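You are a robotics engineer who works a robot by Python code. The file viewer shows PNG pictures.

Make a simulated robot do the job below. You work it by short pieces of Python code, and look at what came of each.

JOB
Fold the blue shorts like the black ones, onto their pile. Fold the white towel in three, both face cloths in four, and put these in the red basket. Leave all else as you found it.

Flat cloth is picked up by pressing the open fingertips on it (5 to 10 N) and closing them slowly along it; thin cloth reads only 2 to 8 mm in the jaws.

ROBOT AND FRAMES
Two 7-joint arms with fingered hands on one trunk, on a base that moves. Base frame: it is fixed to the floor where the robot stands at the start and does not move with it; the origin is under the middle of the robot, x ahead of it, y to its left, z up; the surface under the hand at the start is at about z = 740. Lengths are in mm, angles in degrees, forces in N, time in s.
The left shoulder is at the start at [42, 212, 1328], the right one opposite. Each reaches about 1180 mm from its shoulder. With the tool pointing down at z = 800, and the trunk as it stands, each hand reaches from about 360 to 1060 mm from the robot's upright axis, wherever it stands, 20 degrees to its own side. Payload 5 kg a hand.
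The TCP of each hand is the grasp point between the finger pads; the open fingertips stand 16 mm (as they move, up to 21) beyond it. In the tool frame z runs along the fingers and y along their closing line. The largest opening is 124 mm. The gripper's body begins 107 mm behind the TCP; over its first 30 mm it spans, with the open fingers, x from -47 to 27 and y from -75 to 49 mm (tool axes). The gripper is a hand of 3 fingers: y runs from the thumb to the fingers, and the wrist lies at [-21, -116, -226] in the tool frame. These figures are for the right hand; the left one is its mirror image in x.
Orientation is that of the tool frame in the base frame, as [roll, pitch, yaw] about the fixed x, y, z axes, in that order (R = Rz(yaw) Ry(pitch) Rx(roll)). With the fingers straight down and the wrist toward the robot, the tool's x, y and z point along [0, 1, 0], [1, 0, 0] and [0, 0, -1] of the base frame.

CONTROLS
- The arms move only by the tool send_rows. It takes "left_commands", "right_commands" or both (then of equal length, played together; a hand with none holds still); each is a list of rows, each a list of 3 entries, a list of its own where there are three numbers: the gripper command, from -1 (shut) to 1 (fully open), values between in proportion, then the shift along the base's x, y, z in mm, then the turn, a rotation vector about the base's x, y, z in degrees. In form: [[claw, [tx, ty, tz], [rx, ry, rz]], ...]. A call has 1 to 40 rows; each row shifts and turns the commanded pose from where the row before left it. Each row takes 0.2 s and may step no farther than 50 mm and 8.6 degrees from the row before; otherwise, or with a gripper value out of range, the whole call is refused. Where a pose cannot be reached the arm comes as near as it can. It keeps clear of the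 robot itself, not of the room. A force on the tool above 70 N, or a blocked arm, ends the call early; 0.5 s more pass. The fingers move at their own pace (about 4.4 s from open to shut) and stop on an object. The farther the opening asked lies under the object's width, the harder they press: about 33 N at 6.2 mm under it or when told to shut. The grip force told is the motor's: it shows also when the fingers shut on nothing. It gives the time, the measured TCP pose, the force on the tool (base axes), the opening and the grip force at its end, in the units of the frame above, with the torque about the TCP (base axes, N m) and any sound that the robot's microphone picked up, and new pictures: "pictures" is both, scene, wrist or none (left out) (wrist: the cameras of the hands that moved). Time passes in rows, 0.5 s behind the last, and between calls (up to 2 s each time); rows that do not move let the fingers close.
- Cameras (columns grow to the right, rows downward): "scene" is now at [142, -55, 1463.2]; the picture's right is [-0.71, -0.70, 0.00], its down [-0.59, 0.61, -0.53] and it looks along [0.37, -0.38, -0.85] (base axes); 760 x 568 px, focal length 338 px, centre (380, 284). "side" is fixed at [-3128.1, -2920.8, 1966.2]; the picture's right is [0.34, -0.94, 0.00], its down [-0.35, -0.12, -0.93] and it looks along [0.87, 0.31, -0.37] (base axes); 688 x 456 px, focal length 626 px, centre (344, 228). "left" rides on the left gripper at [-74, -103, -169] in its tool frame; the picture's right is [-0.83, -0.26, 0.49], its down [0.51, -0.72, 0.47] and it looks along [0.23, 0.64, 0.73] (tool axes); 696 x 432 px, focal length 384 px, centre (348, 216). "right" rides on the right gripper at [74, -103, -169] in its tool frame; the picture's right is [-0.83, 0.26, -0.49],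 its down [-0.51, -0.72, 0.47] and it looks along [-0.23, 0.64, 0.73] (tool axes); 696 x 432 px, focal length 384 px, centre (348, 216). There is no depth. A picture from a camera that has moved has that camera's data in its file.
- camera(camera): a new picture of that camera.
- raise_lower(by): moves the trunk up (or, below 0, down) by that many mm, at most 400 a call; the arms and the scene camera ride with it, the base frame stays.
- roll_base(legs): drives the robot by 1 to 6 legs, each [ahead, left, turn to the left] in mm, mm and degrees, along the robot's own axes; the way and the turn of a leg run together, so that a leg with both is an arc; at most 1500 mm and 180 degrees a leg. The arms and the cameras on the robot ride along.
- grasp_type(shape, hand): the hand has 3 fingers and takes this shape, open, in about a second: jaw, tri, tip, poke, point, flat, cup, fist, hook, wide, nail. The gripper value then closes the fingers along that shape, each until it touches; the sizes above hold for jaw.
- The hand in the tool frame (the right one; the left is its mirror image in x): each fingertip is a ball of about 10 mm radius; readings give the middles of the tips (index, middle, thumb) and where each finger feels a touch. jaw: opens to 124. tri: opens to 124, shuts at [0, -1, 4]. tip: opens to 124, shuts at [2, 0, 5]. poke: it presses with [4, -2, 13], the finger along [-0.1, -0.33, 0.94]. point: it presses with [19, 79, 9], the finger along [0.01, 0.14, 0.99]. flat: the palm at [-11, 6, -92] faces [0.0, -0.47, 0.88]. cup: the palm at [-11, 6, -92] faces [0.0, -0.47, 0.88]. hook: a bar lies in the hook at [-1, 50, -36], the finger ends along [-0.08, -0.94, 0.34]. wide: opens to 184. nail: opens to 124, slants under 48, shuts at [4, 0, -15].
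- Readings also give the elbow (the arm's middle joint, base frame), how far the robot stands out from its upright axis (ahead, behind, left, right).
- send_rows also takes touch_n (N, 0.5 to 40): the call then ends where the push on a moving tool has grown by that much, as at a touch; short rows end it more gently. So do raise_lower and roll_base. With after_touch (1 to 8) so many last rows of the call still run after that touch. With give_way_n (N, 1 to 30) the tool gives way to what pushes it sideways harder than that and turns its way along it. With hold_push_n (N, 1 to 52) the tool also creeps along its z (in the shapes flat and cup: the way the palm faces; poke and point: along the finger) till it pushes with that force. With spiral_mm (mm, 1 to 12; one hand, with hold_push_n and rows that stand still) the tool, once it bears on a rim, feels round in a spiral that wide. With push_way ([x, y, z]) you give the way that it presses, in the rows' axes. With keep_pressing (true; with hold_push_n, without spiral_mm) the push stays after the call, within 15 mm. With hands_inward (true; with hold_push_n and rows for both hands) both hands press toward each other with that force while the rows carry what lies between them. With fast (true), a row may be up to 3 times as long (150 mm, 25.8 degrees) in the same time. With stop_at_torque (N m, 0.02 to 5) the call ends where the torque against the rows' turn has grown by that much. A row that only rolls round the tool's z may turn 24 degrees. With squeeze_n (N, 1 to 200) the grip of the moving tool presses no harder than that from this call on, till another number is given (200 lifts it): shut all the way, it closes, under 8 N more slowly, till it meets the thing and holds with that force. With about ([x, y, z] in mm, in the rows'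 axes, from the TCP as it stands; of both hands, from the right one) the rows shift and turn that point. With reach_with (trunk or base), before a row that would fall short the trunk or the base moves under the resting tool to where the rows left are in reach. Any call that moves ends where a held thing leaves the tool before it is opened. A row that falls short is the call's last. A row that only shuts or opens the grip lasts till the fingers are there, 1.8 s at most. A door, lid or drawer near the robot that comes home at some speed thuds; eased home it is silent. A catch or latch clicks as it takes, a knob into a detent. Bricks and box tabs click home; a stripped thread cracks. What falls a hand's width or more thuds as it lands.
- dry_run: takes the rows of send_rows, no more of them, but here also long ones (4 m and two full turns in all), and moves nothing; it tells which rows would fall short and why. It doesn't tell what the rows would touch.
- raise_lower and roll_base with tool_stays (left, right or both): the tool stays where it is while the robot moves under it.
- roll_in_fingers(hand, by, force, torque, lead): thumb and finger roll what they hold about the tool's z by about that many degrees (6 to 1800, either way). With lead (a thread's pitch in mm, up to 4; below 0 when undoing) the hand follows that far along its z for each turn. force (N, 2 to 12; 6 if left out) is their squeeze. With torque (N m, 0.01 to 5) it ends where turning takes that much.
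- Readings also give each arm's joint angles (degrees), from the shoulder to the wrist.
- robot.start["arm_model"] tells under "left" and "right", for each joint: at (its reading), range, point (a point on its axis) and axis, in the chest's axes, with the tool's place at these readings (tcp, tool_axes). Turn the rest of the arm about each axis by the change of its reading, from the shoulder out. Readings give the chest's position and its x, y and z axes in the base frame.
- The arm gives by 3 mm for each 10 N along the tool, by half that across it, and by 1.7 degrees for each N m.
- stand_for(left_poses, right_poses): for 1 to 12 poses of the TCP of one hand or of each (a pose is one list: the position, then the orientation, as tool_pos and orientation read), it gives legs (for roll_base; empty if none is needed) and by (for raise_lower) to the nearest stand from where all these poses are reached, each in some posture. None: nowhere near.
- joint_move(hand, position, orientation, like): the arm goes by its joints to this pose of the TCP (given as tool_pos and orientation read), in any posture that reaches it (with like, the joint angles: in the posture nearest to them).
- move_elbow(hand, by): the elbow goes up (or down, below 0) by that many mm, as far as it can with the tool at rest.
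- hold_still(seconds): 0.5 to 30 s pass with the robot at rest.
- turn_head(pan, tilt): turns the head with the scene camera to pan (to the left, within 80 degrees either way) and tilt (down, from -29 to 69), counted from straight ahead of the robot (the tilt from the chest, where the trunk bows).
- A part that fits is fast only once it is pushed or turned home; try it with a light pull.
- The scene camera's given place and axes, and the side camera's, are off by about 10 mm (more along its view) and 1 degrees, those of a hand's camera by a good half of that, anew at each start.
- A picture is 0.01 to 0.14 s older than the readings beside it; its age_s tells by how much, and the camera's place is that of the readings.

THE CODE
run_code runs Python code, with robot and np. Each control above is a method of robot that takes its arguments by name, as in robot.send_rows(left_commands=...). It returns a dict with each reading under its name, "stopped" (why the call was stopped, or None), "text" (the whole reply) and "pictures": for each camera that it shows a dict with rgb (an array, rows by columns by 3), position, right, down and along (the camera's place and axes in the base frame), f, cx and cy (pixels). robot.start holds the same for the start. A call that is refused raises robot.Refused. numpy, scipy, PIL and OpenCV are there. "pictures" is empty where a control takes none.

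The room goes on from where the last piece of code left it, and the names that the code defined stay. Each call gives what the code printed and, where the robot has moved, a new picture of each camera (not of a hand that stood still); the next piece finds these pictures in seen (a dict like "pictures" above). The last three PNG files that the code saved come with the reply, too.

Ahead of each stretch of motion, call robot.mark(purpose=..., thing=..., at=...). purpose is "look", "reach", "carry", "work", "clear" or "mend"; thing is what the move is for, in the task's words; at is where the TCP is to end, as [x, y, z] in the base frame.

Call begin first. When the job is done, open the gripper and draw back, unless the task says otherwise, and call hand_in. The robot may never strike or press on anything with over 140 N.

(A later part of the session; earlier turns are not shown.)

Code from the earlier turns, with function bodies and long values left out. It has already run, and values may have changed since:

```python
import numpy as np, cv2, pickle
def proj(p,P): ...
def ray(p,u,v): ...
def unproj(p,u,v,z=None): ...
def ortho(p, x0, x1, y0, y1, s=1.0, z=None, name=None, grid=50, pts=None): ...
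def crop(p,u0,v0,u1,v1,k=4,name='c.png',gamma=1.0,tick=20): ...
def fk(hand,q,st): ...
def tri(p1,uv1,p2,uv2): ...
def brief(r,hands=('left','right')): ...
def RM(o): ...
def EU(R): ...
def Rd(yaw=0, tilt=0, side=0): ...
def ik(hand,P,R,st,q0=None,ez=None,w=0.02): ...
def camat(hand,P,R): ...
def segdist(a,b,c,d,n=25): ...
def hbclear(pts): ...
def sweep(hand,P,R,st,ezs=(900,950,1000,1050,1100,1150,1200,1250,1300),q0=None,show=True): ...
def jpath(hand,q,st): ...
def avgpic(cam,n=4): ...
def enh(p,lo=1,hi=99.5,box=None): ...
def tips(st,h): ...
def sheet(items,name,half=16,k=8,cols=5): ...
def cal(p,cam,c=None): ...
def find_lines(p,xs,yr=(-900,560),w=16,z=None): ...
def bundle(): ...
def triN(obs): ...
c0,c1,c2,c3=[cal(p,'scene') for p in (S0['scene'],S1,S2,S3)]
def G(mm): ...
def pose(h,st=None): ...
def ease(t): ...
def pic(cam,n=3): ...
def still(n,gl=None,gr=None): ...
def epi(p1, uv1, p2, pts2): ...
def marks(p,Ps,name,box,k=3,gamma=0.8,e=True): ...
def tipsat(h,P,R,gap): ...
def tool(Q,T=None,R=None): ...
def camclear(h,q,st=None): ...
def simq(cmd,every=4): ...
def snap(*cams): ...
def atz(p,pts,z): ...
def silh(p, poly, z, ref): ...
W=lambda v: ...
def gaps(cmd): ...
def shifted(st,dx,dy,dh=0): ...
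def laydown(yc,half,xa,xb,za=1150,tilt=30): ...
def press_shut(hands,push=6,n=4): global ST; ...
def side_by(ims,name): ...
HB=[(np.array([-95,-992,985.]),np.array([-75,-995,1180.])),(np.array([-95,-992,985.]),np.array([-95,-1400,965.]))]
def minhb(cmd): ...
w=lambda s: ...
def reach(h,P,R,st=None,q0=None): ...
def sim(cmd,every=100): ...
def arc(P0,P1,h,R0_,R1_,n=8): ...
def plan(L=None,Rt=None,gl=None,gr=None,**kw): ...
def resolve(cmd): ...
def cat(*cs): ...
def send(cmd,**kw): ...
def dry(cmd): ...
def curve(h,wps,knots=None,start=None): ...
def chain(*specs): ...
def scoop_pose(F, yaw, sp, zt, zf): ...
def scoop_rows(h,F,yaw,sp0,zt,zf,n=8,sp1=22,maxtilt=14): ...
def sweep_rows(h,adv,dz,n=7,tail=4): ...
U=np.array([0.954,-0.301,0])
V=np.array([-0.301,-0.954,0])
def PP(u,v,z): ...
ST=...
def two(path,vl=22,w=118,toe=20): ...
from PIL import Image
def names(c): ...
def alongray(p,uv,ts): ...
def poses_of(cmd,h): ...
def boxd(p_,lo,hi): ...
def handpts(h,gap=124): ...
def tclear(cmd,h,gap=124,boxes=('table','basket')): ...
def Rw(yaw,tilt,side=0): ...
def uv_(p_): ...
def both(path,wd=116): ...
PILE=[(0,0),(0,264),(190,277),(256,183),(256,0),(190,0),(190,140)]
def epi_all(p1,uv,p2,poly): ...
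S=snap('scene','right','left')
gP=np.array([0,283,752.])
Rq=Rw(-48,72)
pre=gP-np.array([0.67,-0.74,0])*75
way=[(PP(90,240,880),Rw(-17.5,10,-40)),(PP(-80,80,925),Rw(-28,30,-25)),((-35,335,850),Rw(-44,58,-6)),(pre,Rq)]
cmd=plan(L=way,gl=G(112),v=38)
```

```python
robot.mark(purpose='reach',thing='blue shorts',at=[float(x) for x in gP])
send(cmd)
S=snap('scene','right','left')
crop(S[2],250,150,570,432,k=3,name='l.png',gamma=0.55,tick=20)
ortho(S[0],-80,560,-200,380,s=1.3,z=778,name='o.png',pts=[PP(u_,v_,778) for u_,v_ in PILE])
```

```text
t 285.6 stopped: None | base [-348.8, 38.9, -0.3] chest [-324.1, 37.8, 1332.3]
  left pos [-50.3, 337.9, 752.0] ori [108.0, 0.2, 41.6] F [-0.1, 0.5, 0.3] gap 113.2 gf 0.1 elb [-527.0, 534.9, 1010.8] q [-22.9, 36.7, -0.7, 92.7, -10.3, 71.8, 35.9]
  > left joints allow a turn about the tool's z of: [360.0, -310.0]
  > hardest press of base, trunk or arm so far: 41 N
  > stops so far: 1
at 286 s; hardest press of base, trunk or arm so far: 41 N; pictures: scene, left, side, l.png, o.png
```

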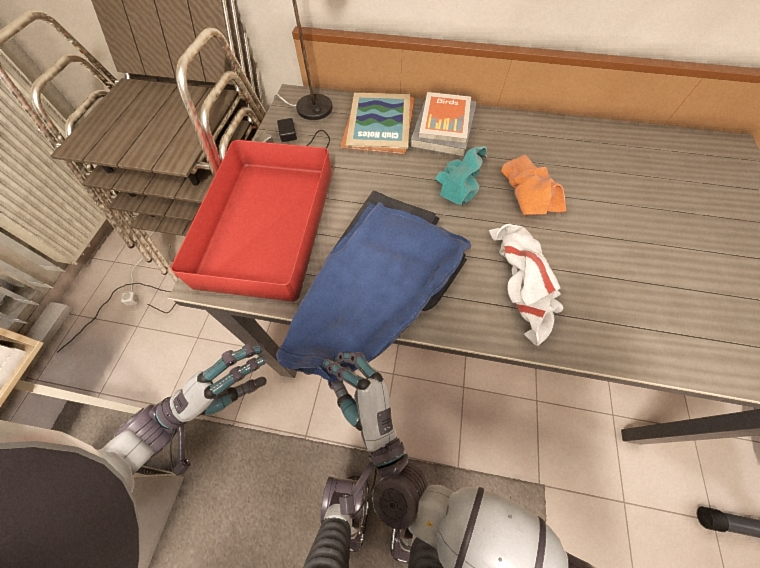

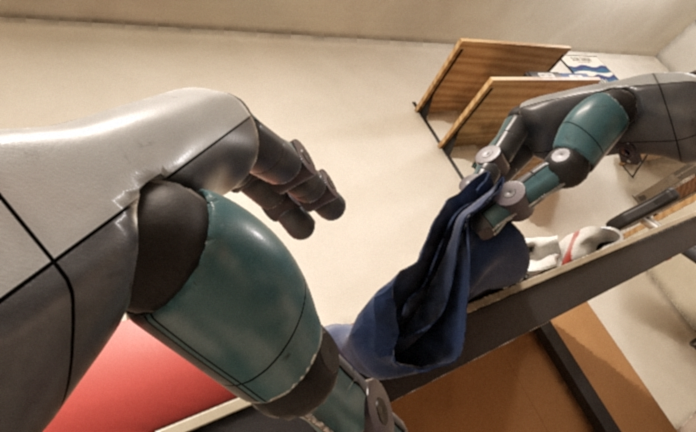

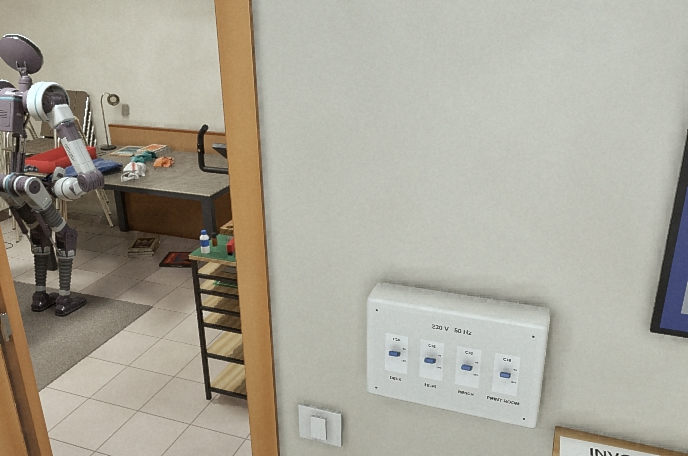

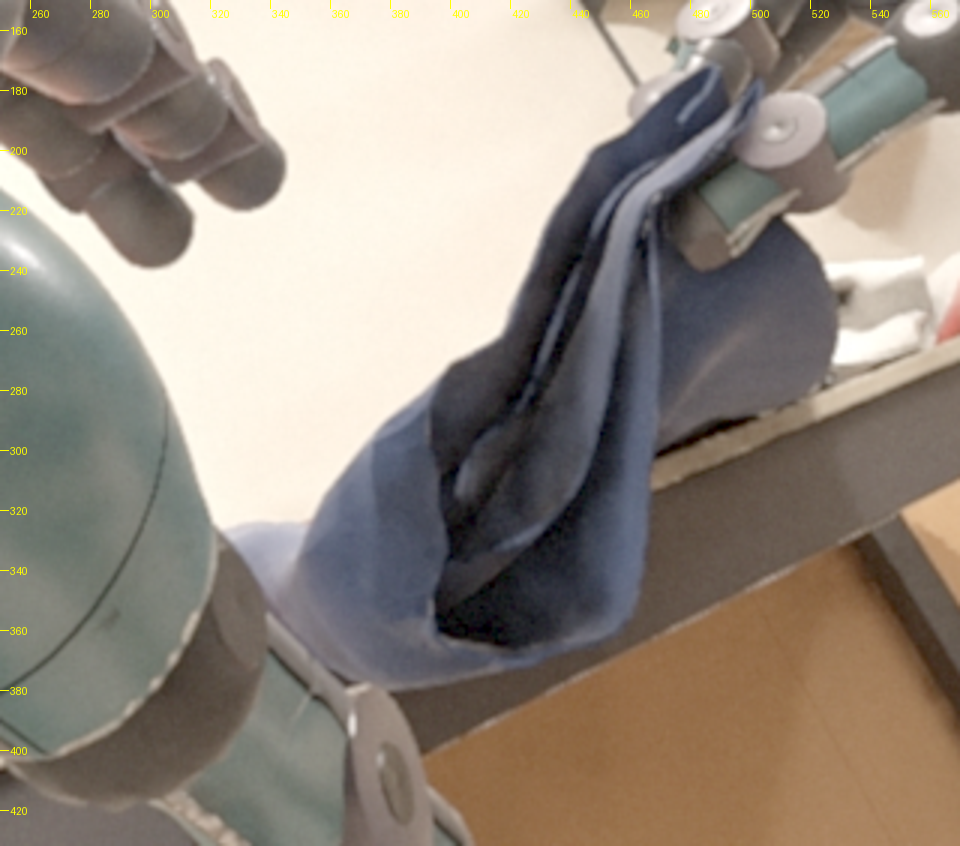

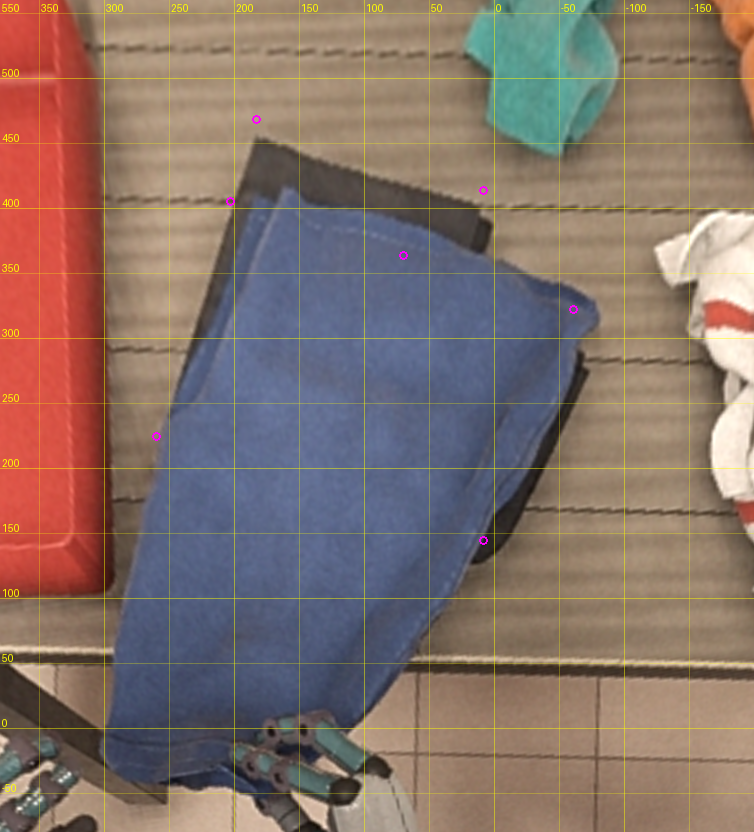

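```python
for a,b in [((404,317),(228,393)),((398,335),(210,402)),((393,283),(190,381)),((395,360),(200,430)),((432,326),(236,423)),((400,271),(198,371)),((418,262),(216,366))]:
    print(a,b,triN([(S[2],a),(S[1],b)]))
for uv in [(420,368),(458,357)]:
    print(uv,[np.round(q_).tolist() for q_ in alongray(S[2],uv,(220,240,260,280))])
```

```text
(404, 317) (228, 393) (array([-11.7, 281.1, 740.1]), [[-4.7, -5.2], [2.6, 7.1]])
(398, 335) (210, 402) (array([-13.6, 293.7, 733.4]), [[-7.8, -8.9], [3.7, 11.6]])
(393, 283) (190, 381) (array([-32.1, 290.6, 757.8]), [[-2.7, -3.2], [1.8, 4.2]])
(395, 360) (200, 430) (array([-15. , 304. , 718.8]), [[-6.5, -7.2], [2.6, 9.2]])
(432, 326) (236, 423) (array([-21.9, 271.2, 726.4]), [[-4.5, -4.4], [2.1, 6.7]])
(400, 271) (198, 371) (array([-33.7, 282.4, 763.5]), [[-2.6, -3.1], [1.9, 4.1]])
(418, 262) (216, 366) (array([-36. , 267.4, 765.4]), [[-2.9, -3.3], [2.1, 4.8]])
(420, 368) [[-50.0, 311.0, 704.0], [-33.0, 300.0, 704.0], [-17.0, 289.0, 703.0], [-0.0, 278.0, 703.0]]
(458, 357) [[-62.0, 295.0, 701.0], [-47.0, 282.0, 700.0], [-31.0, 270.0, 700.0], [-15.0, 257.0, 699.0]]
at 286 s; hardest press of base, trunk or arm so far: 41 N; pictures: none, as the robot has not moved
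```

```python
Rq=Rw(-48,72)
cmd=chain(dict(L=[((-28,310,744),Rq),((1,278,744),Rq)],v=18),dict(L=[((0,279,752),Rq),((-2,280,764),Rq)],gl=-1,v=1.8,tail=4))
print(len(cmd['left_commands'])); tclear(cmd,'left',112)
robot.mark(purpose='reach',thing='blue shorts',at=[-2,280,764])
send(cmd)
S=snap('scene','right','left')
crop(S[1],150,230,400,432,k=4,name='r.png',gamma=0.55,tick=20)
```

```text
26
  clear left [(('table', 'thumb'), (53, 5)), (('table', 'middle'), (61, 5)), (('table', 'index'), (69, 5)), (('table', 'body'), (75, 6)), (('basket', 'middle'), (81, 5))]
t 295.1 stopped: None | base [-348.8, 38.9, -0.3] chest [-324.4, 37.6, 1332.8]
  left pos [-1.7, 280.7, 764.2] ori [108.0, 0.2, 42.1] F [0.5, 0.3, -0.2] gap 0.0 gf 32.8 elb [-509.9, 517.0, 985.2] q [-18.5, 34.3, -3.9, 97.2, -12.7, 63.4, 37.0]
  > left joints allow a turn about the tool's z of: [360.0, -250.0]
  > hardest press of base, trunk or arm so far: 41 N
  > stops so far: 1
at 295 s; hardest press of base, trunk or arm so far: 41 N; pictures: scene, left, side, r.png
```

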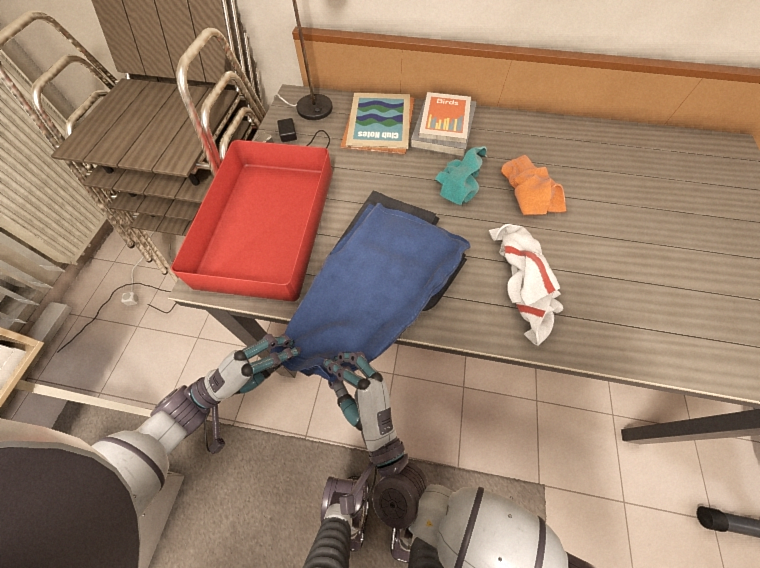

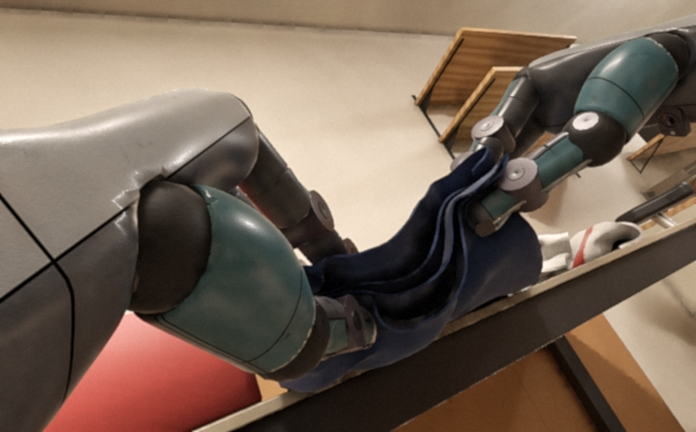

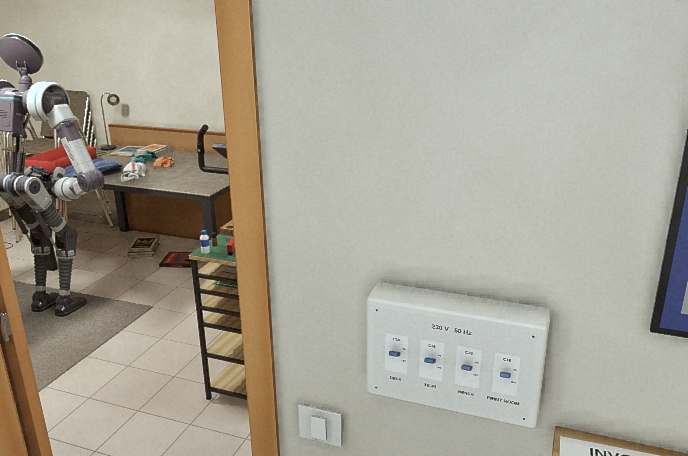

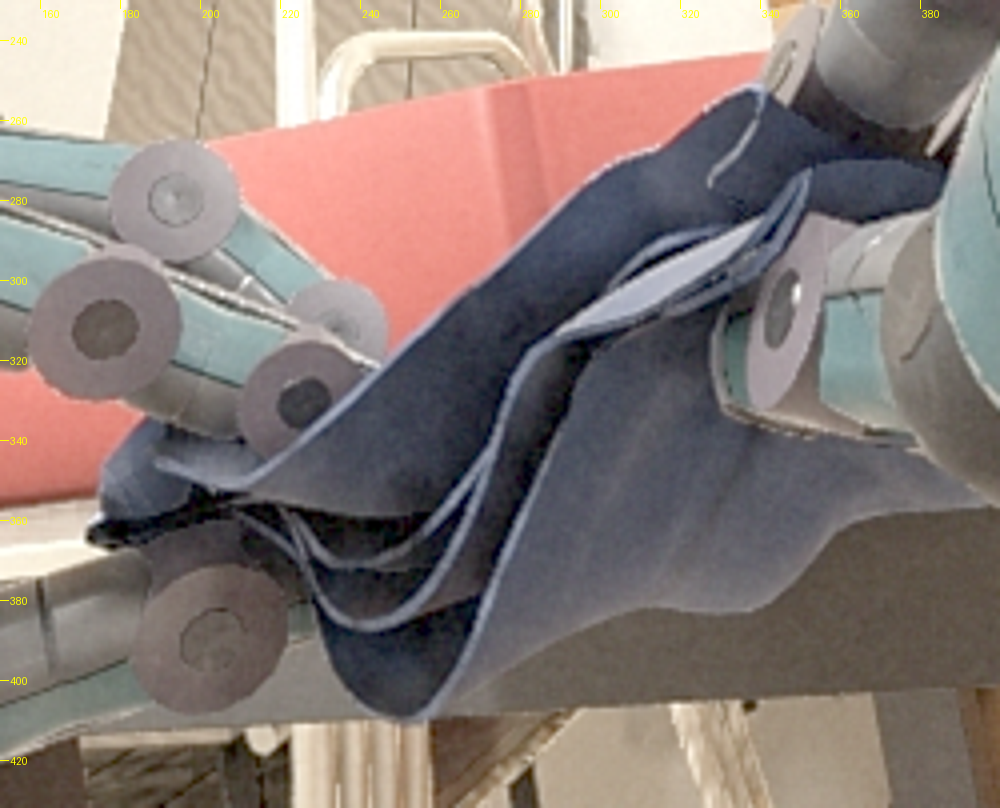

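```python
def foldpath(te,sl_e,sr_e):
    pts=[(-197,850,62,-28,42,62),(-115,938,40,-30,28,58),(10,985,12,-32,8,54),(120,950,te*0.5,sl_e*0.9,te*0.5,sr_e+2),(195,878,te*0.85,sl_e,te*0.85,sr_e),(228,812,te,sl_e,te,sr_e)]
    L=[(PP(u_,46-4*i/5,z_),Rw(-17.5-(8 if i<2 else 0),tl,sl)) for i,(u_,z_,tl,sl,tr,sr) in enumerate(pts)]
    Rt=[(PP(u_+(5 if i==0 else 0),156-4*i/5,z_+(10 if i==0 else 0)),Rw(-17.5,tr,sr)) for i,(u_,z_,tl,sl,tr,sr) in enumerate(pts)]
    return plan(L=L,Rt=Rt,v=30,knots=np.array([0,.14,.33,.53,.72,.89,1]))
for a in [(-35,-35,45),(-45,-45,50),(-30,-25,35)]:
    cmd=foldpath(*a); print(a,sim(cmd,9))
print(gaps(cmd))
```

```text
left 8 [ 44. 269. 886.] [-24.  52.   0. 120.  -6.  34.  58.] elb [-474.  628. 1085.]
   right 8 [ 13. 162. 891.] [  7.  31. -62. 126. -86. -40. 132.] elb [-370. -396.  906.]
   left 17 [251. 205. 981.] [ 69.  69. -68. 120.  73. -33.  41.] elb [-139.  685. 1212.]
   right 17 [218. 100. 981.] [ 40.  35. -52. 132.   5. -64. 106.] elb [-128. -428.  961.]
   left 26 [411. 156. 853.] [ 79.  35. -73.  69.  95. -66.  27.] elb [  61.  497. 1140.]
   right 26 [378.  51. 853.] [ 54.  30. -49.  94.  52. -61.  87.] elb [ -32. -394. 1000.]
   left 31 [429. 151. 812.] [ 79.  30. -74.  58.  96. -68.  22.] elb [  79.  454. 1126.]
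   right 31 [396.  46. 812.] [ 55.  28. -49.  86.  56. -59.  81.] elb [ -26. -378.  994.]
  rows 32 {'err': np.float64(0.1), 'hb': 562, 'arms': 64, 'cam': 4, 'low': -70}
(-35, -35, 45) False
   left 8 [ 44. 269. 886.] [-24.  52.   0. 120.  -6.  34.  58.] elb [-474.  628. 1085.]
   right 8 [ 13. 162. 891.] [  7.  31. -62. 126. -86. -40. 132.] elb [-370. -396.  906.]
   left 17 [251. 205. 981.] [ 69.  69. -68. 119.  77. -33.  39.] elb [-140.  685. 1211.]
   right 17 [218. 100. 981.] [ 40.  36. -51. 132.   5. -62. 107.] elb [-131. -430.  960.]
   left 26 [411. 156. 853.] [ 79.  33. -73.  61. 104. -71.  29.] elb [  69.  480. 1134.]
   right 26 [378.  51. 853.] [ 54.  30. -47.  91.  61. -61.  88.] elb [ -33. -392.  997.]
   left 31 [429. 151. 812.] [ 79.  26. -74.  47. 105. -75.  23.] elb [  92.  426. 1123.]
   right 31 [396.  46. 812.] [ 54.  28. -47.  83.  65. -60.  82.] elb [ -25. -373.  992.]
  rows 32 {'err': np.float64(0.1), 'hb': 558, 'arms': 64, 'cam': 2, 'low': -70}
(-45, -45, 50) False
   left 8 [ 44. 269. 886.] [-24.  52.   0. 120.  -6.  34.  58.] elb [-474.  628. 1085.]
   right 8 [ 13. 162. 891.] [  7.  31. -62. 126. -86. -40. 132.] elb [-370. -396.  906.]
   left 17 [251. 205. 981.] [ 69.  69. -68. 121.  69. -35.  43.] elb [-138.  684. 1212.]
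   right 17 [218. 100. 981.] [ 42.  35. -52. 132.   5. -66. 104.] elb [-119. -425.  963.]
   left 26 [411. 156. 853.] [ 80.  36. -74.  74.  85. -66.  28.] elb [  62.  501. 1148.]
   right 26 [378.  51. 853.] [ 57.  28. -50.  94.  47. -69.  82.] elb [ -14. -377. 1004.]
   left 31 [429. 151. 812.] [ 79.  31. -75.  64.  87. -66.  23.] elb [  78.  464. 1133.]
   right 31 [396.  46. 812.] [ 57.  26. -50.  87.  49. -66.  78.] elb [ -10. -363.  999.]
  rows 32 {'err': np.float64(0.1), 'hb': 568, 'arms': 64, 'cam': 3, 'low': -70}
(-30, -25, 35) False
[108. 108. 108. 108. 109. 109. 110. 111. 112. 111. 110. 110. 110. 110.
 110. 110. 110. 110. 110. 110. 110. 110. 110. 110. 110. 110. 110. 110.
 110. 110. 110. 110.]
at 295 s; hardest press of base, trunk or arm so far: 41 N; pictures: none, as the robot has not moved
```

```python
cmd=foldpath(-45,-42,48)
robot.mark(purpose='work',thing='blue shorts',at=[float(x) for x in PP(228,152,812)])
send(cmd)
S=snap('scene','right','left')
ortho(S[0],60,560,-150,380,s=1.6,z=795,name='o.png',pts=[PP(u_,v_,795) for u_,v_ in PILE])
```

```text
t 303.7 stopped: None | base [-348.9, 38.9, -0.3] chest [-324.2, 37.7, 1332.1]
  left pos [428.5, 150.1, 811.5] ori [-126.7, 28.5, 104.7] F [-1.8, -1.9, -1.0] gap 0.0 gf 33.1 elb [112.9, 425.0, 1166.9] q [87.2, 25.8, -93.5, 46.7, 119.6, -68.9, 19.9]
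  right pos [396.6, 47.7, 814.4] ori [-123.4, -31.9, 34.1] F [1.0, 3.2, 0.9] gap 0.0 gf 33.2 elb [-25.1, -359.0, 983.3] q [53.6, 25.6, -43.7, 82.1, 63.2, -64.3, 80.0]
  > left joints allow a turn about the tool's z of: [40.0, -60.0]
  > right joints allow a turn about the tool's z of: [100.0, -130.0]
  > hardest press of base, trunk or arm so far: 41 N
  > stops so far: 1
at 304 s; hardest press of base, trunk or arm so far: 41 N; pictures: scene, right, left, side, o.png
```

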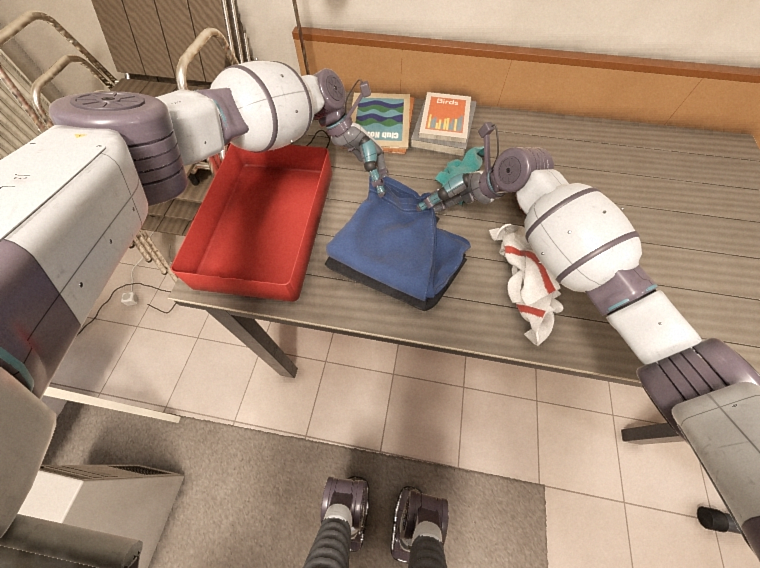

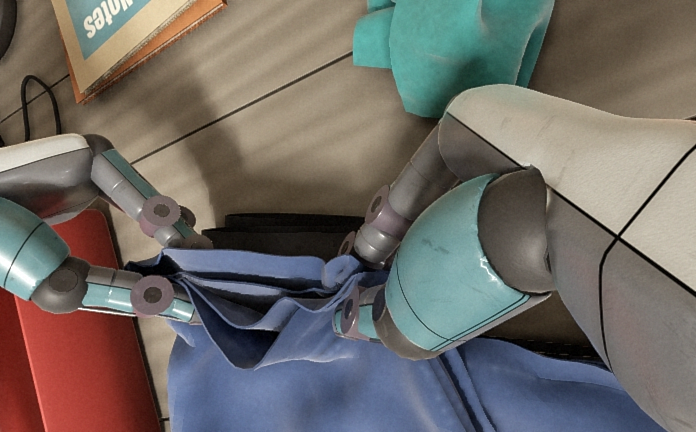

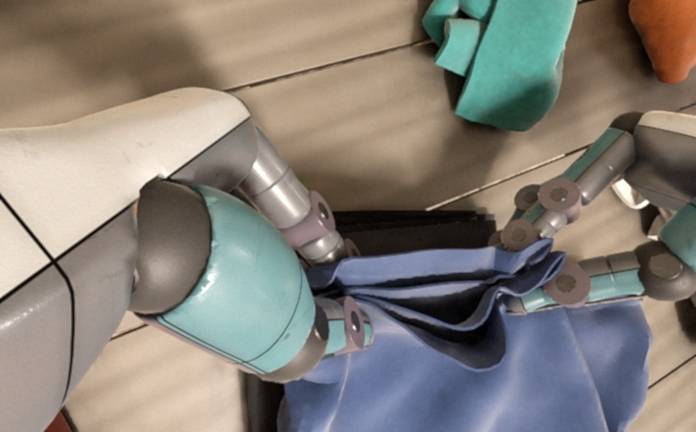

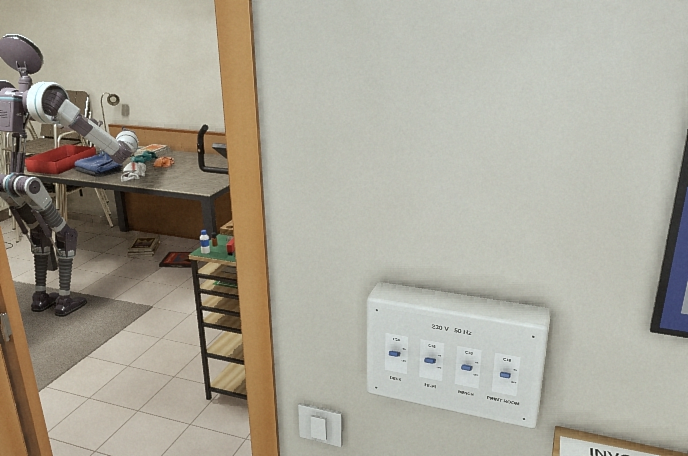

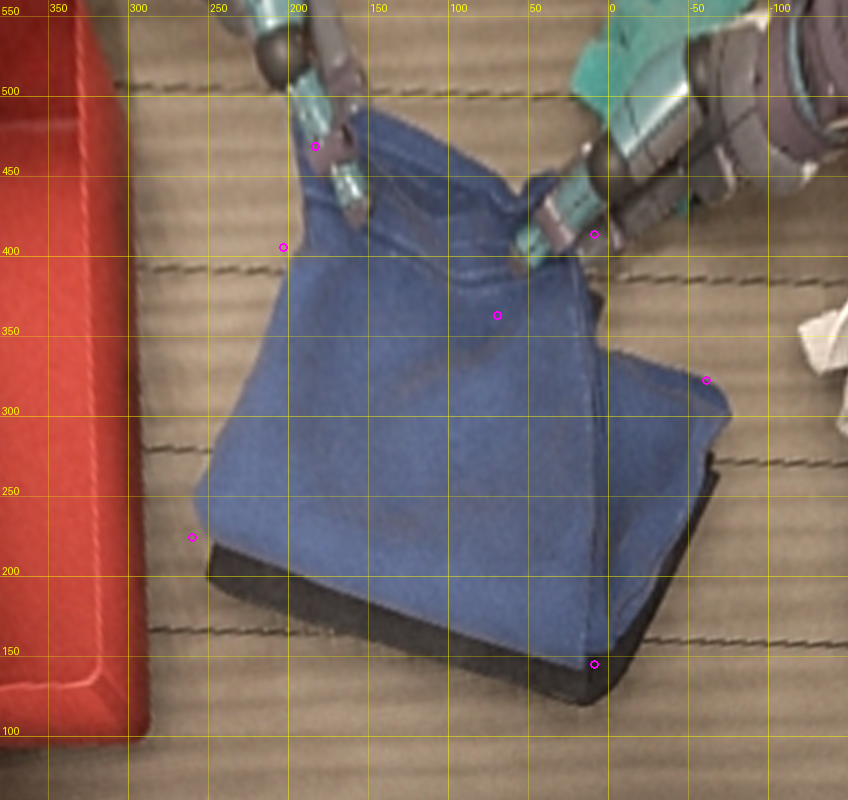

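```python
pL,rL=pose('left'); pR,rR=pose('right')
U3=np.array([U[0],U[1],0.]); V3=np.array([V[0],V[1],0.]); Z3=np.array([0,0,1.])
Lw=[(pL+U3*30-V3*16+Z3*4,rL),(pL+U3*52-V3*36+Z3*30,Rw(-17.5,-38,-40)),(pL+U3*25-V3*70+Z3*140,Rw(-17.5,-12,-25))]
Rw_=[(pR+U3*28+V3*18+Z3*5,rR),(pR+U3*45+V3*42+Z3*34,Rw(-17.5,-38,44)),(pR+U3*25+V3*130+Z3*140,Rw(-12,-10,25))]
cmd=chain(dict(L=[(pL+Z3*-1,rL)],Rt=[(pR+Z3*-2,rR)],gl=G(34),gr=G(34),v=1,tail=3),dict(L=Lw,Rt=Rw_,gl=G(44),gr=G(44),v=26,knots=np.array([0,.18,.42,1])))
print(sim(cmd,8))
robot.mark(purpose='clear',thing='blue shorts',at=[float(x) for x in Rw_[-1][0]])
send(cmd)
S=snap('scene','right','left'); S_sh=S
ortho(S[0],60,560,-150,380,s=1.6,z=790,name='o.png',pts=[PP(u_,v_,790) for u_,v_ in PILE])
```

```text
left 7 [453. 154. 813.] [ 87.  21. -93.  37. 121. -72.  16.] elb [ 125.  390. 1165.]
   right 7 [413.  30. 816.] [ 55.  26. -43.  79.  65. -65.  77.] elb [ -18. -360.  990.]
   left 15 [481. 200. 923.] [ 96.  39. -94.  69. 106. -51.  18.] elb [  80.  524. 1245.]
   right 15 [399. -66. 928.] [ 61.  39. -47. 101.  49. -71.  72.] elb [ -24. -456. 1058.]
   left 18 [473. 209. 951.] [ 98.  44. -95.  77. 101. -47.  20.] elb [  62.  553. 1263.]
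   right 18 [381. -84. 954.] [ 61.  43. -48. 107.  46. -72.  71.] elb [ -34. -479. 1074.]
  rows 19 {'err': 0, 'hb': 517, 'arms': 63, 'cam': 41, 'low': 155}
True
t 308.0 stopped: None | base [-348.8, 38.9, -0.3] chest [-324.2, 37.6, 1332.7]
  left pos [473.2, 210.2, 951.9] ori [-166.8, 24.5, 78.1] F [-0.1, 0.5, 0.1] gap 43.7 gf 0.0 elb [62.1, 553.0, 1266.1] q [98.8, 43.6, -95.5, 76.8, 102.3, -46.6, 19.5]
  right pos [380.8, -86.1, 951.5] ori [-168.9, -24.0, 73.3] F [-0.7, 0.4, 0.2] gap 45.5 gf 0.0 elb [-33.8, -478.9, 1074.1] q [61.1, 42.6, -47.9, 106.9, 45.6, -72.6, 70.6]
  > left joints allow a turn about the tool's z of: [80.0, -140.0]
  > right joints allow a turn about the tool's z of: [110.0, -220.0]
  > hardest press of base, trunk or arm so far: 41 N
  > stops so far: 1
at 308 s; hardest press of base, trunk or arm so far: 41 N; pictures: scene, right, left, side, o.png
```

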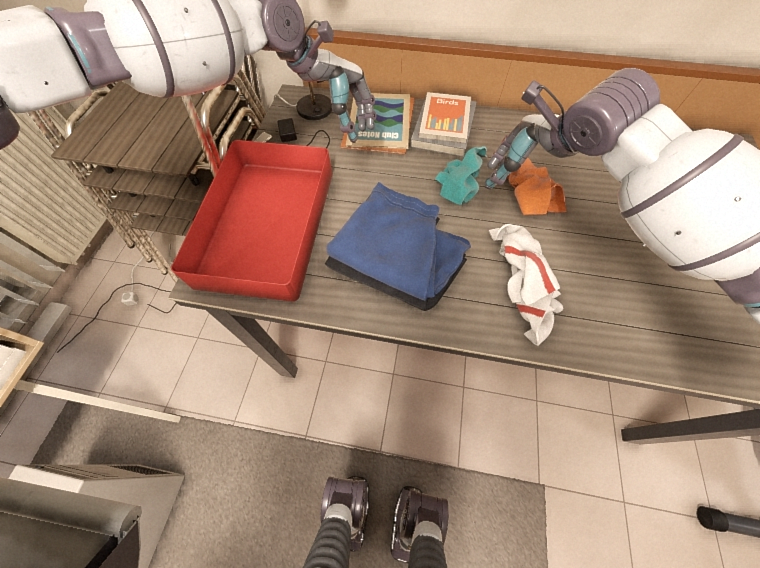

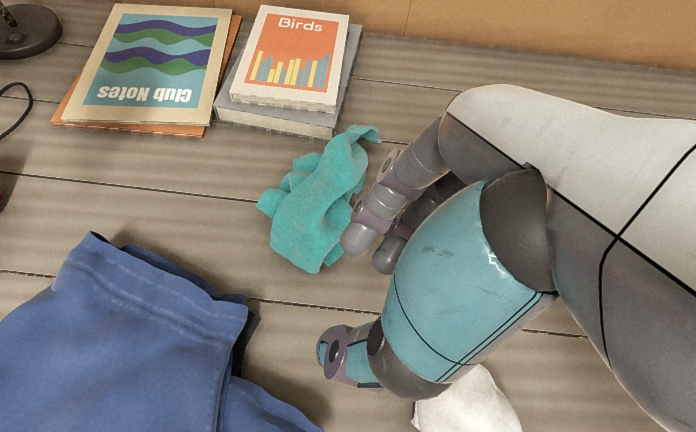

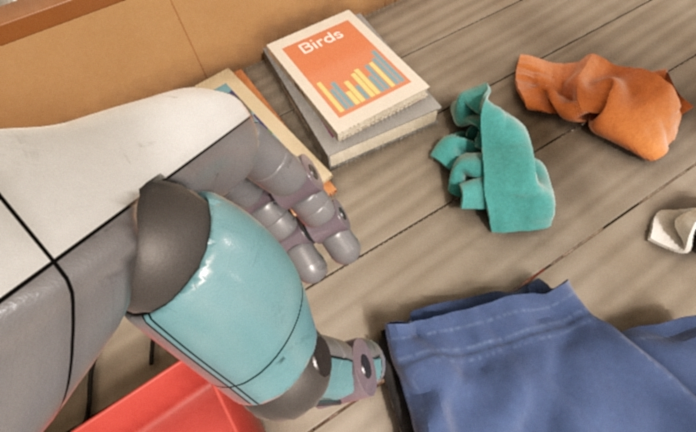

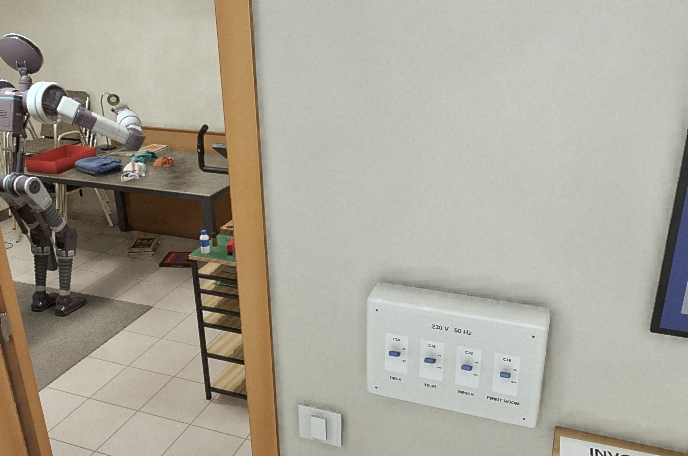

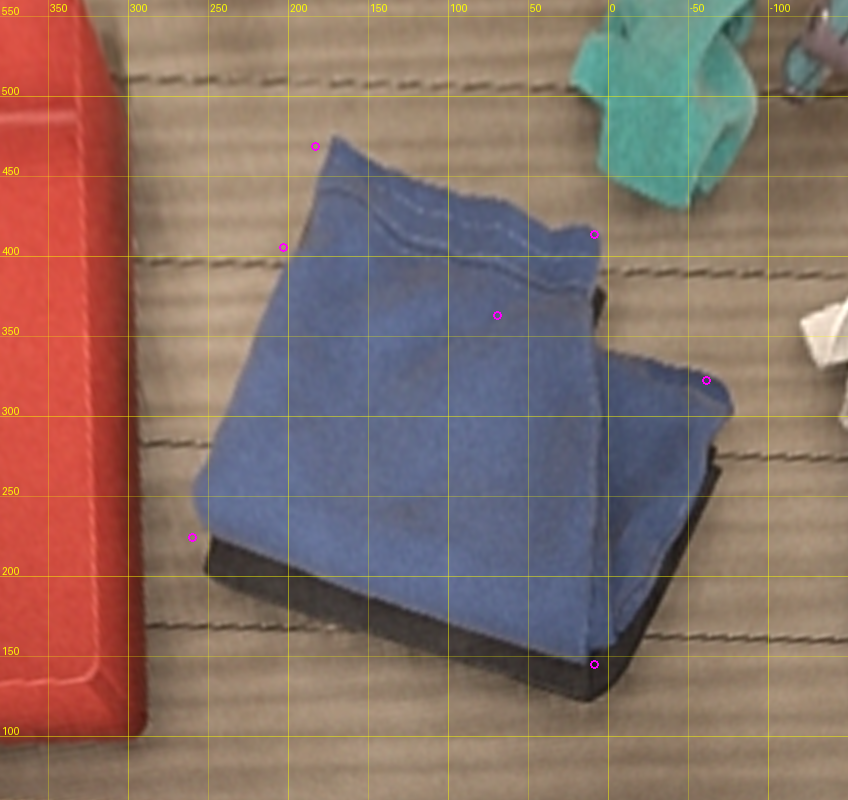

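```python
def avg(cam,n=6):
    return pic(cam,n)
sc=pic('scene',8)
ortho(sc,50,450,-380,-90,s=2.4,z=755,name='o.png')
for nm,p_ in (('c0',c0),('c1',c1)):
    print(nm,np.round(p_['position']),[np.round(proj(p_,q_)[0]).tolist() for q_ in ([95,-240,750],[410,-180,750])])
ortho(c0,50,450,-380,-90,s=2.4,z=755,name='o0.png')
ortho(c1,50,450,-380,-90,s=2.4,z=755,name='o1.png')
```

```text
c0 [ 151.  -57. 1462.] [[469.0, 440.0], [336.0, 354.0]]
c1 [ 164.   25. 1456.] [[528.0, 556.0], [506.0, 364.0]]
at 308 s; hardest press of base, trunk or arm so far: 41 N; pictures: o.png, o0.png, o1.png
```

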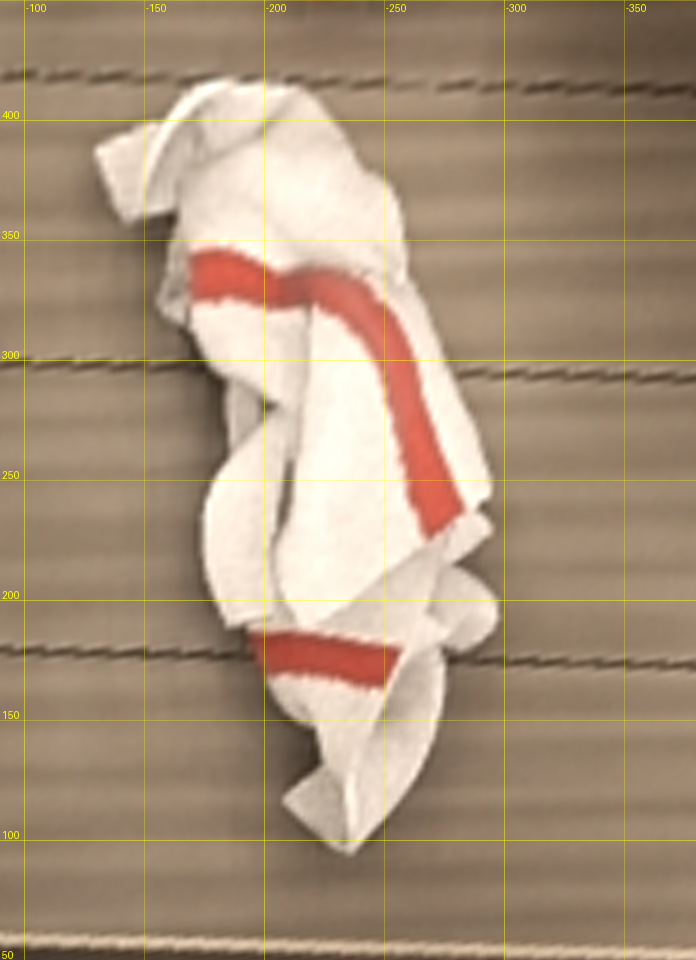

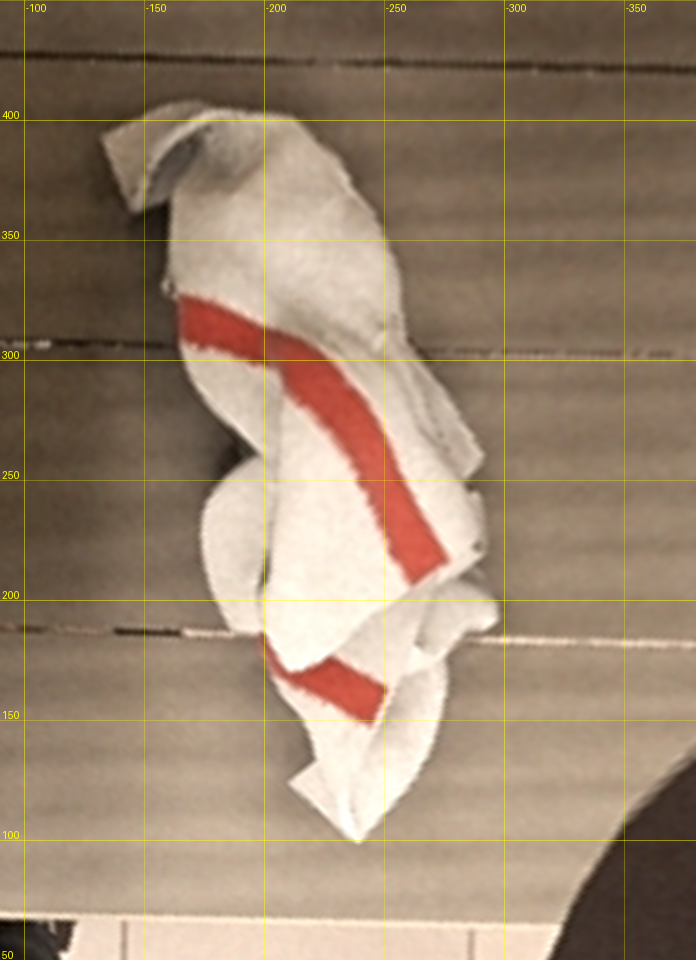

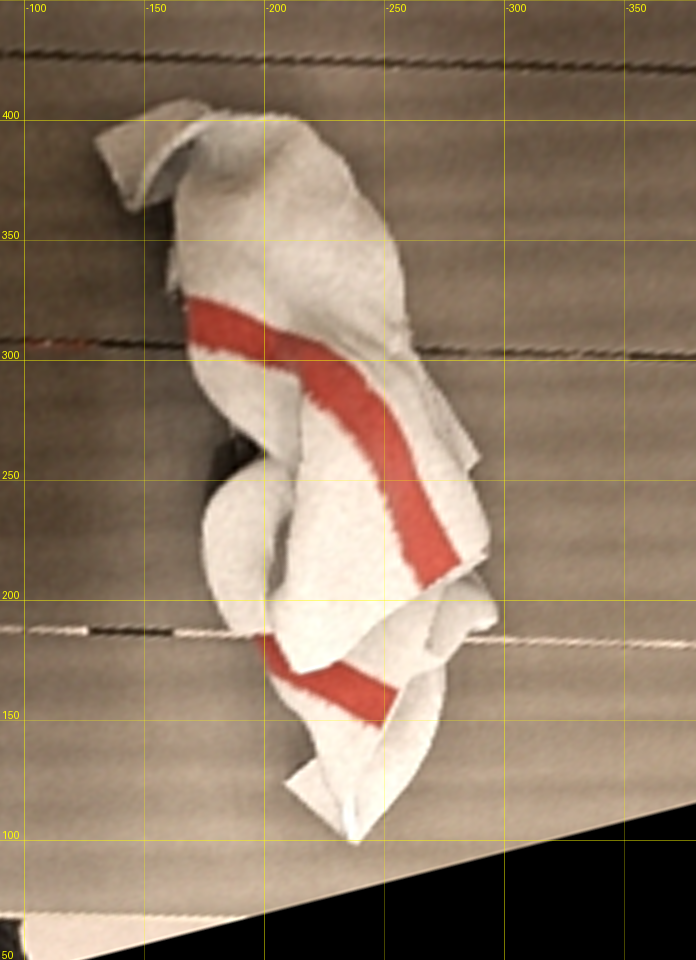

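```python
print(HB)
st2=shifted(ST,-21,-285)
print(st2['right_elbow'],st2['right_tool_pos'])
robot.mark(purpose='reach',thing='white towel',at=[360,-371,951])
ST=robot.roll_base(legs=[[-20,-285,0]])
brief(ST)
ST=robot.turn_head(pan=0,tilt=54)
S=snap('scene','right','left')
ortho(S[0],50,450,-380,-90,s=2.4,z=755,name='o.png')
```

```text
[(array([ -95., -992.,  985.]), array([ -75., -995., 1180.])), (array([ -95., -992.,  985.]), array([  -95., -1400.,   965.]))]
[-33.8, -478.9, 1074.1] [359.8, -371.1, 951.5]
t 311.2 stopped: None | base [-369.9, -247.5, -0.0] chest [-344.0, -243.7, 1332.5]
  left pos [453.4, -71.1, 951.7] ori [-166.7, 24.6, 78.1] F [-0.1, 0.4, 0.2] gap 43.7 gf 0.1 elb [41.9, 269.8, 1266.1] q [98.8, 43.6, -95.5, 76.7, 102.4, -46.7, 19.4]
  right pos [360.6, -367.0, 952.3] ori [-168.9, -24.0, 73.3] F [-0.5, 0.3, 0.2] gap 45.5 gf 0.0 elb [-54.0, -761.1, 1074.1] q [61.1, 42.6, -47.9, 106.9, 45.7, -72.6, 70.6]
  > hardest press of base, trunk or arm so far: 41 N
  > stops so far: 1
at 312 s; hardest press of base, trunk or arm so far: 41 N; pictures: scene, right, left, side, o.png
```

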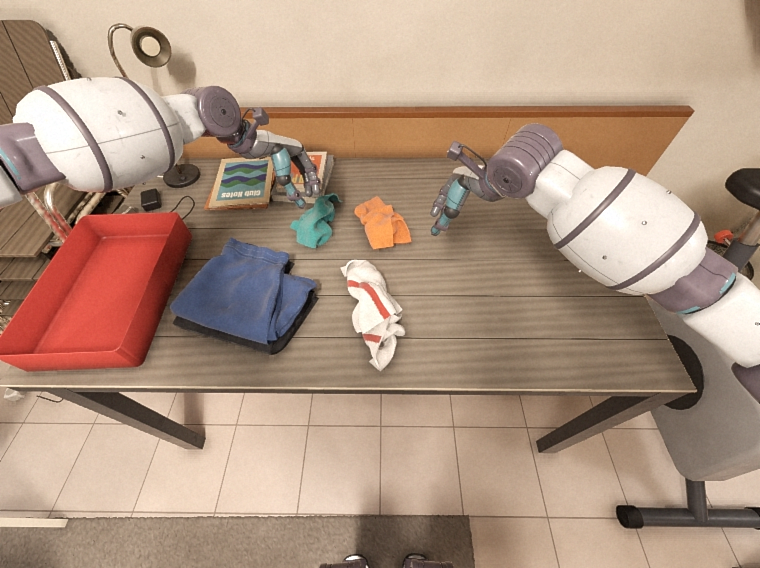

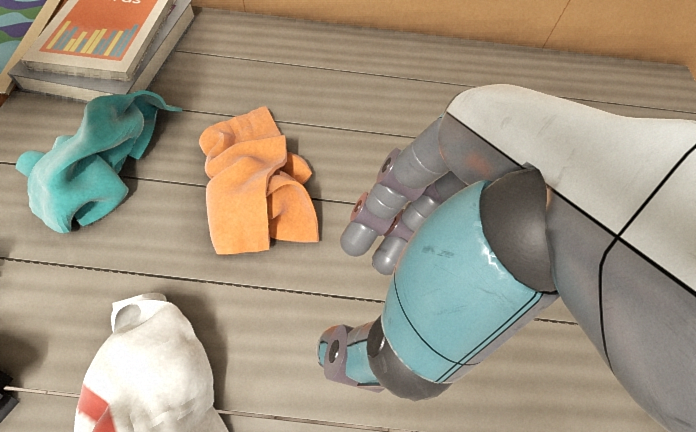

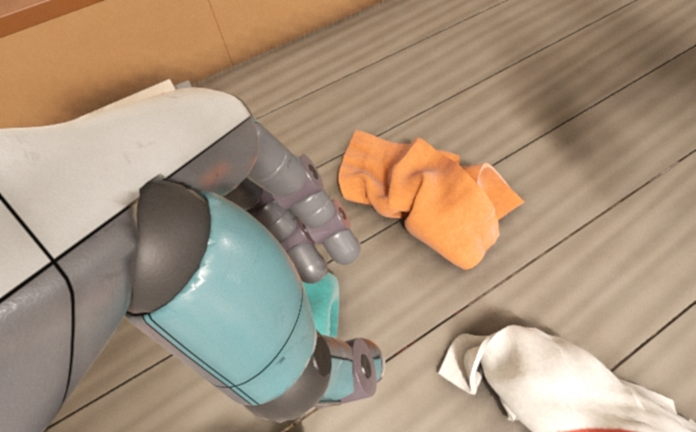

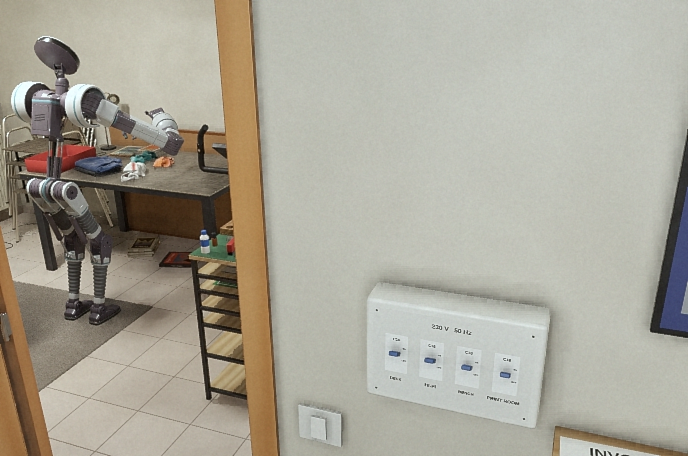

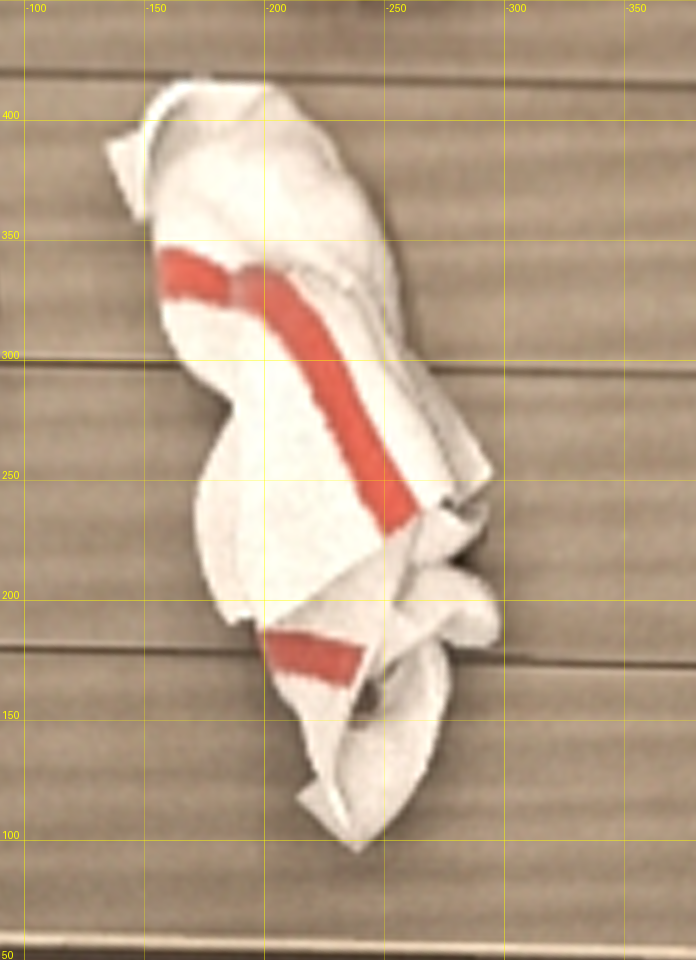

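```python
S_t0=S
def opx(p_,x_,y_,z_=755): return tuple(proj(p_,[x_,y_,z_])[0])
print('A',triN([(c0,opx(c0,171,-212)),(c1,opx(c1,171,-214)),(S[0],opx(S[0],188,-198)),(sc,opx(sc,190,-217))]))
print('stripe end',triN([(c0,opx(c0,206,-262)),(c1,opx(c1,205,-266)),(S[0],opx(S[0],227,-250)),(sc,opx(sc,225,-268))]))
print('stripe2 end',triN([(c0,opx(c0,163,-251)),(c1,opx(c1,163,-255)),(S[0],opx(S[0],180,-241)),(sc,opx(sc,180,-257))]))
print('tip',triN([(c0,opx(c0,99,-239)),(c1,opx(c1,99,-238)),(S[0],opx(S[0],96,-238)),(sc,opx(sc,94,-235))]))
cmd=plan(L=[((330,-20,965),Rw(-8,0,-42)),((190,10,960),Rw(-5,8,-55))],Rt=[((240,-320,940),Rw(-15,8,14)),((135,-250,880),Rw(-22,28,5))],gl=G(50),gr=G(50),v=36)
print(sim(cmd,20))
robot.mark(purpose='reach',thing='white towel',at=[135,-250,880])
send(cmd)
S=snap('scene','right','left')
Image.fromarray(S[1]['rgb']).resize((1392,864),Image.LANCZOS).save('r.png')
```

```text
A (array([ 169.8, -201.9,  792.3]), [[-0.6, 0.9], [0.3, 0.7], [0.8, -0.6], [-0.3, 0.2]])
stripe end (array([ 202.7, -249.7,  795.1]), [[-0.1, 0.3], [0.2, 0.0], [0.1, 0.3], [0.1, -0.4]])
stripe2 end (array([ 162.5, -241.4,  789.1]), [[-0.1, 0.1], [0.0, 0.4], [0.2, -0.1], [-0.2, -0.1]])
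tip (array([  98.1, -239.3,  748.3]), [[-0.3, 0.7], [-0.8, -0.0], [0.6, 0.2], [0.7, -0.5]])
   left 10 [190.  10. 960.] [ 40.  81. -53. 116. 158. -12. -35.] elb [-264.  434. 1236.]
   right 10 [ 135. -250.  880.] [  48.   28.  -81.  128.  -33. -111.   89.] elb [ -99. -647.  949.]
  rows 11 {'err': np.float64(0.1), 'hb': 225, 'arms': 199, 'cam': 53, 'low': 151}
True
t 315.2 stopped: None | base [-369.9, -247.9, -0.0] chest [-343.9, -245.0, 1332.4]
  left pos [189.8, 10.0, 960.3] ori [166.4, 54.2, 73.8] F [-0.3, 0.9, 0.2] gap 48.1 gf 0.0 elb [-262.8, 433.9, 1237.9] q [41.7, 80.8, -54.9, 116.3, 159.5, -11.9, -36.1]
  right pos [135.5, -250.8, 880.4] ori [151.9, -4.6, 70.2] F [0.0, 0.2, -0.1] gap 47.7 gf 0.0 elb [-123.9, -641.9, 931.9] q [43.8, 26.9, -76.6, 128.5, -35.7, -108.3, 85.9]
  > left joints allow a turn about the tool's z of: [180.0, 0.0]
  > right joints allow a turn about the tool's z of: [90.0, -340.0]
  > hardest press of base, trunk or arm so far: 41 N
  > stops so far: 1
at 315 s; hardest press of base, trunk or arm so far: 41 N; pictures: scene, right, left, side, r.png
```

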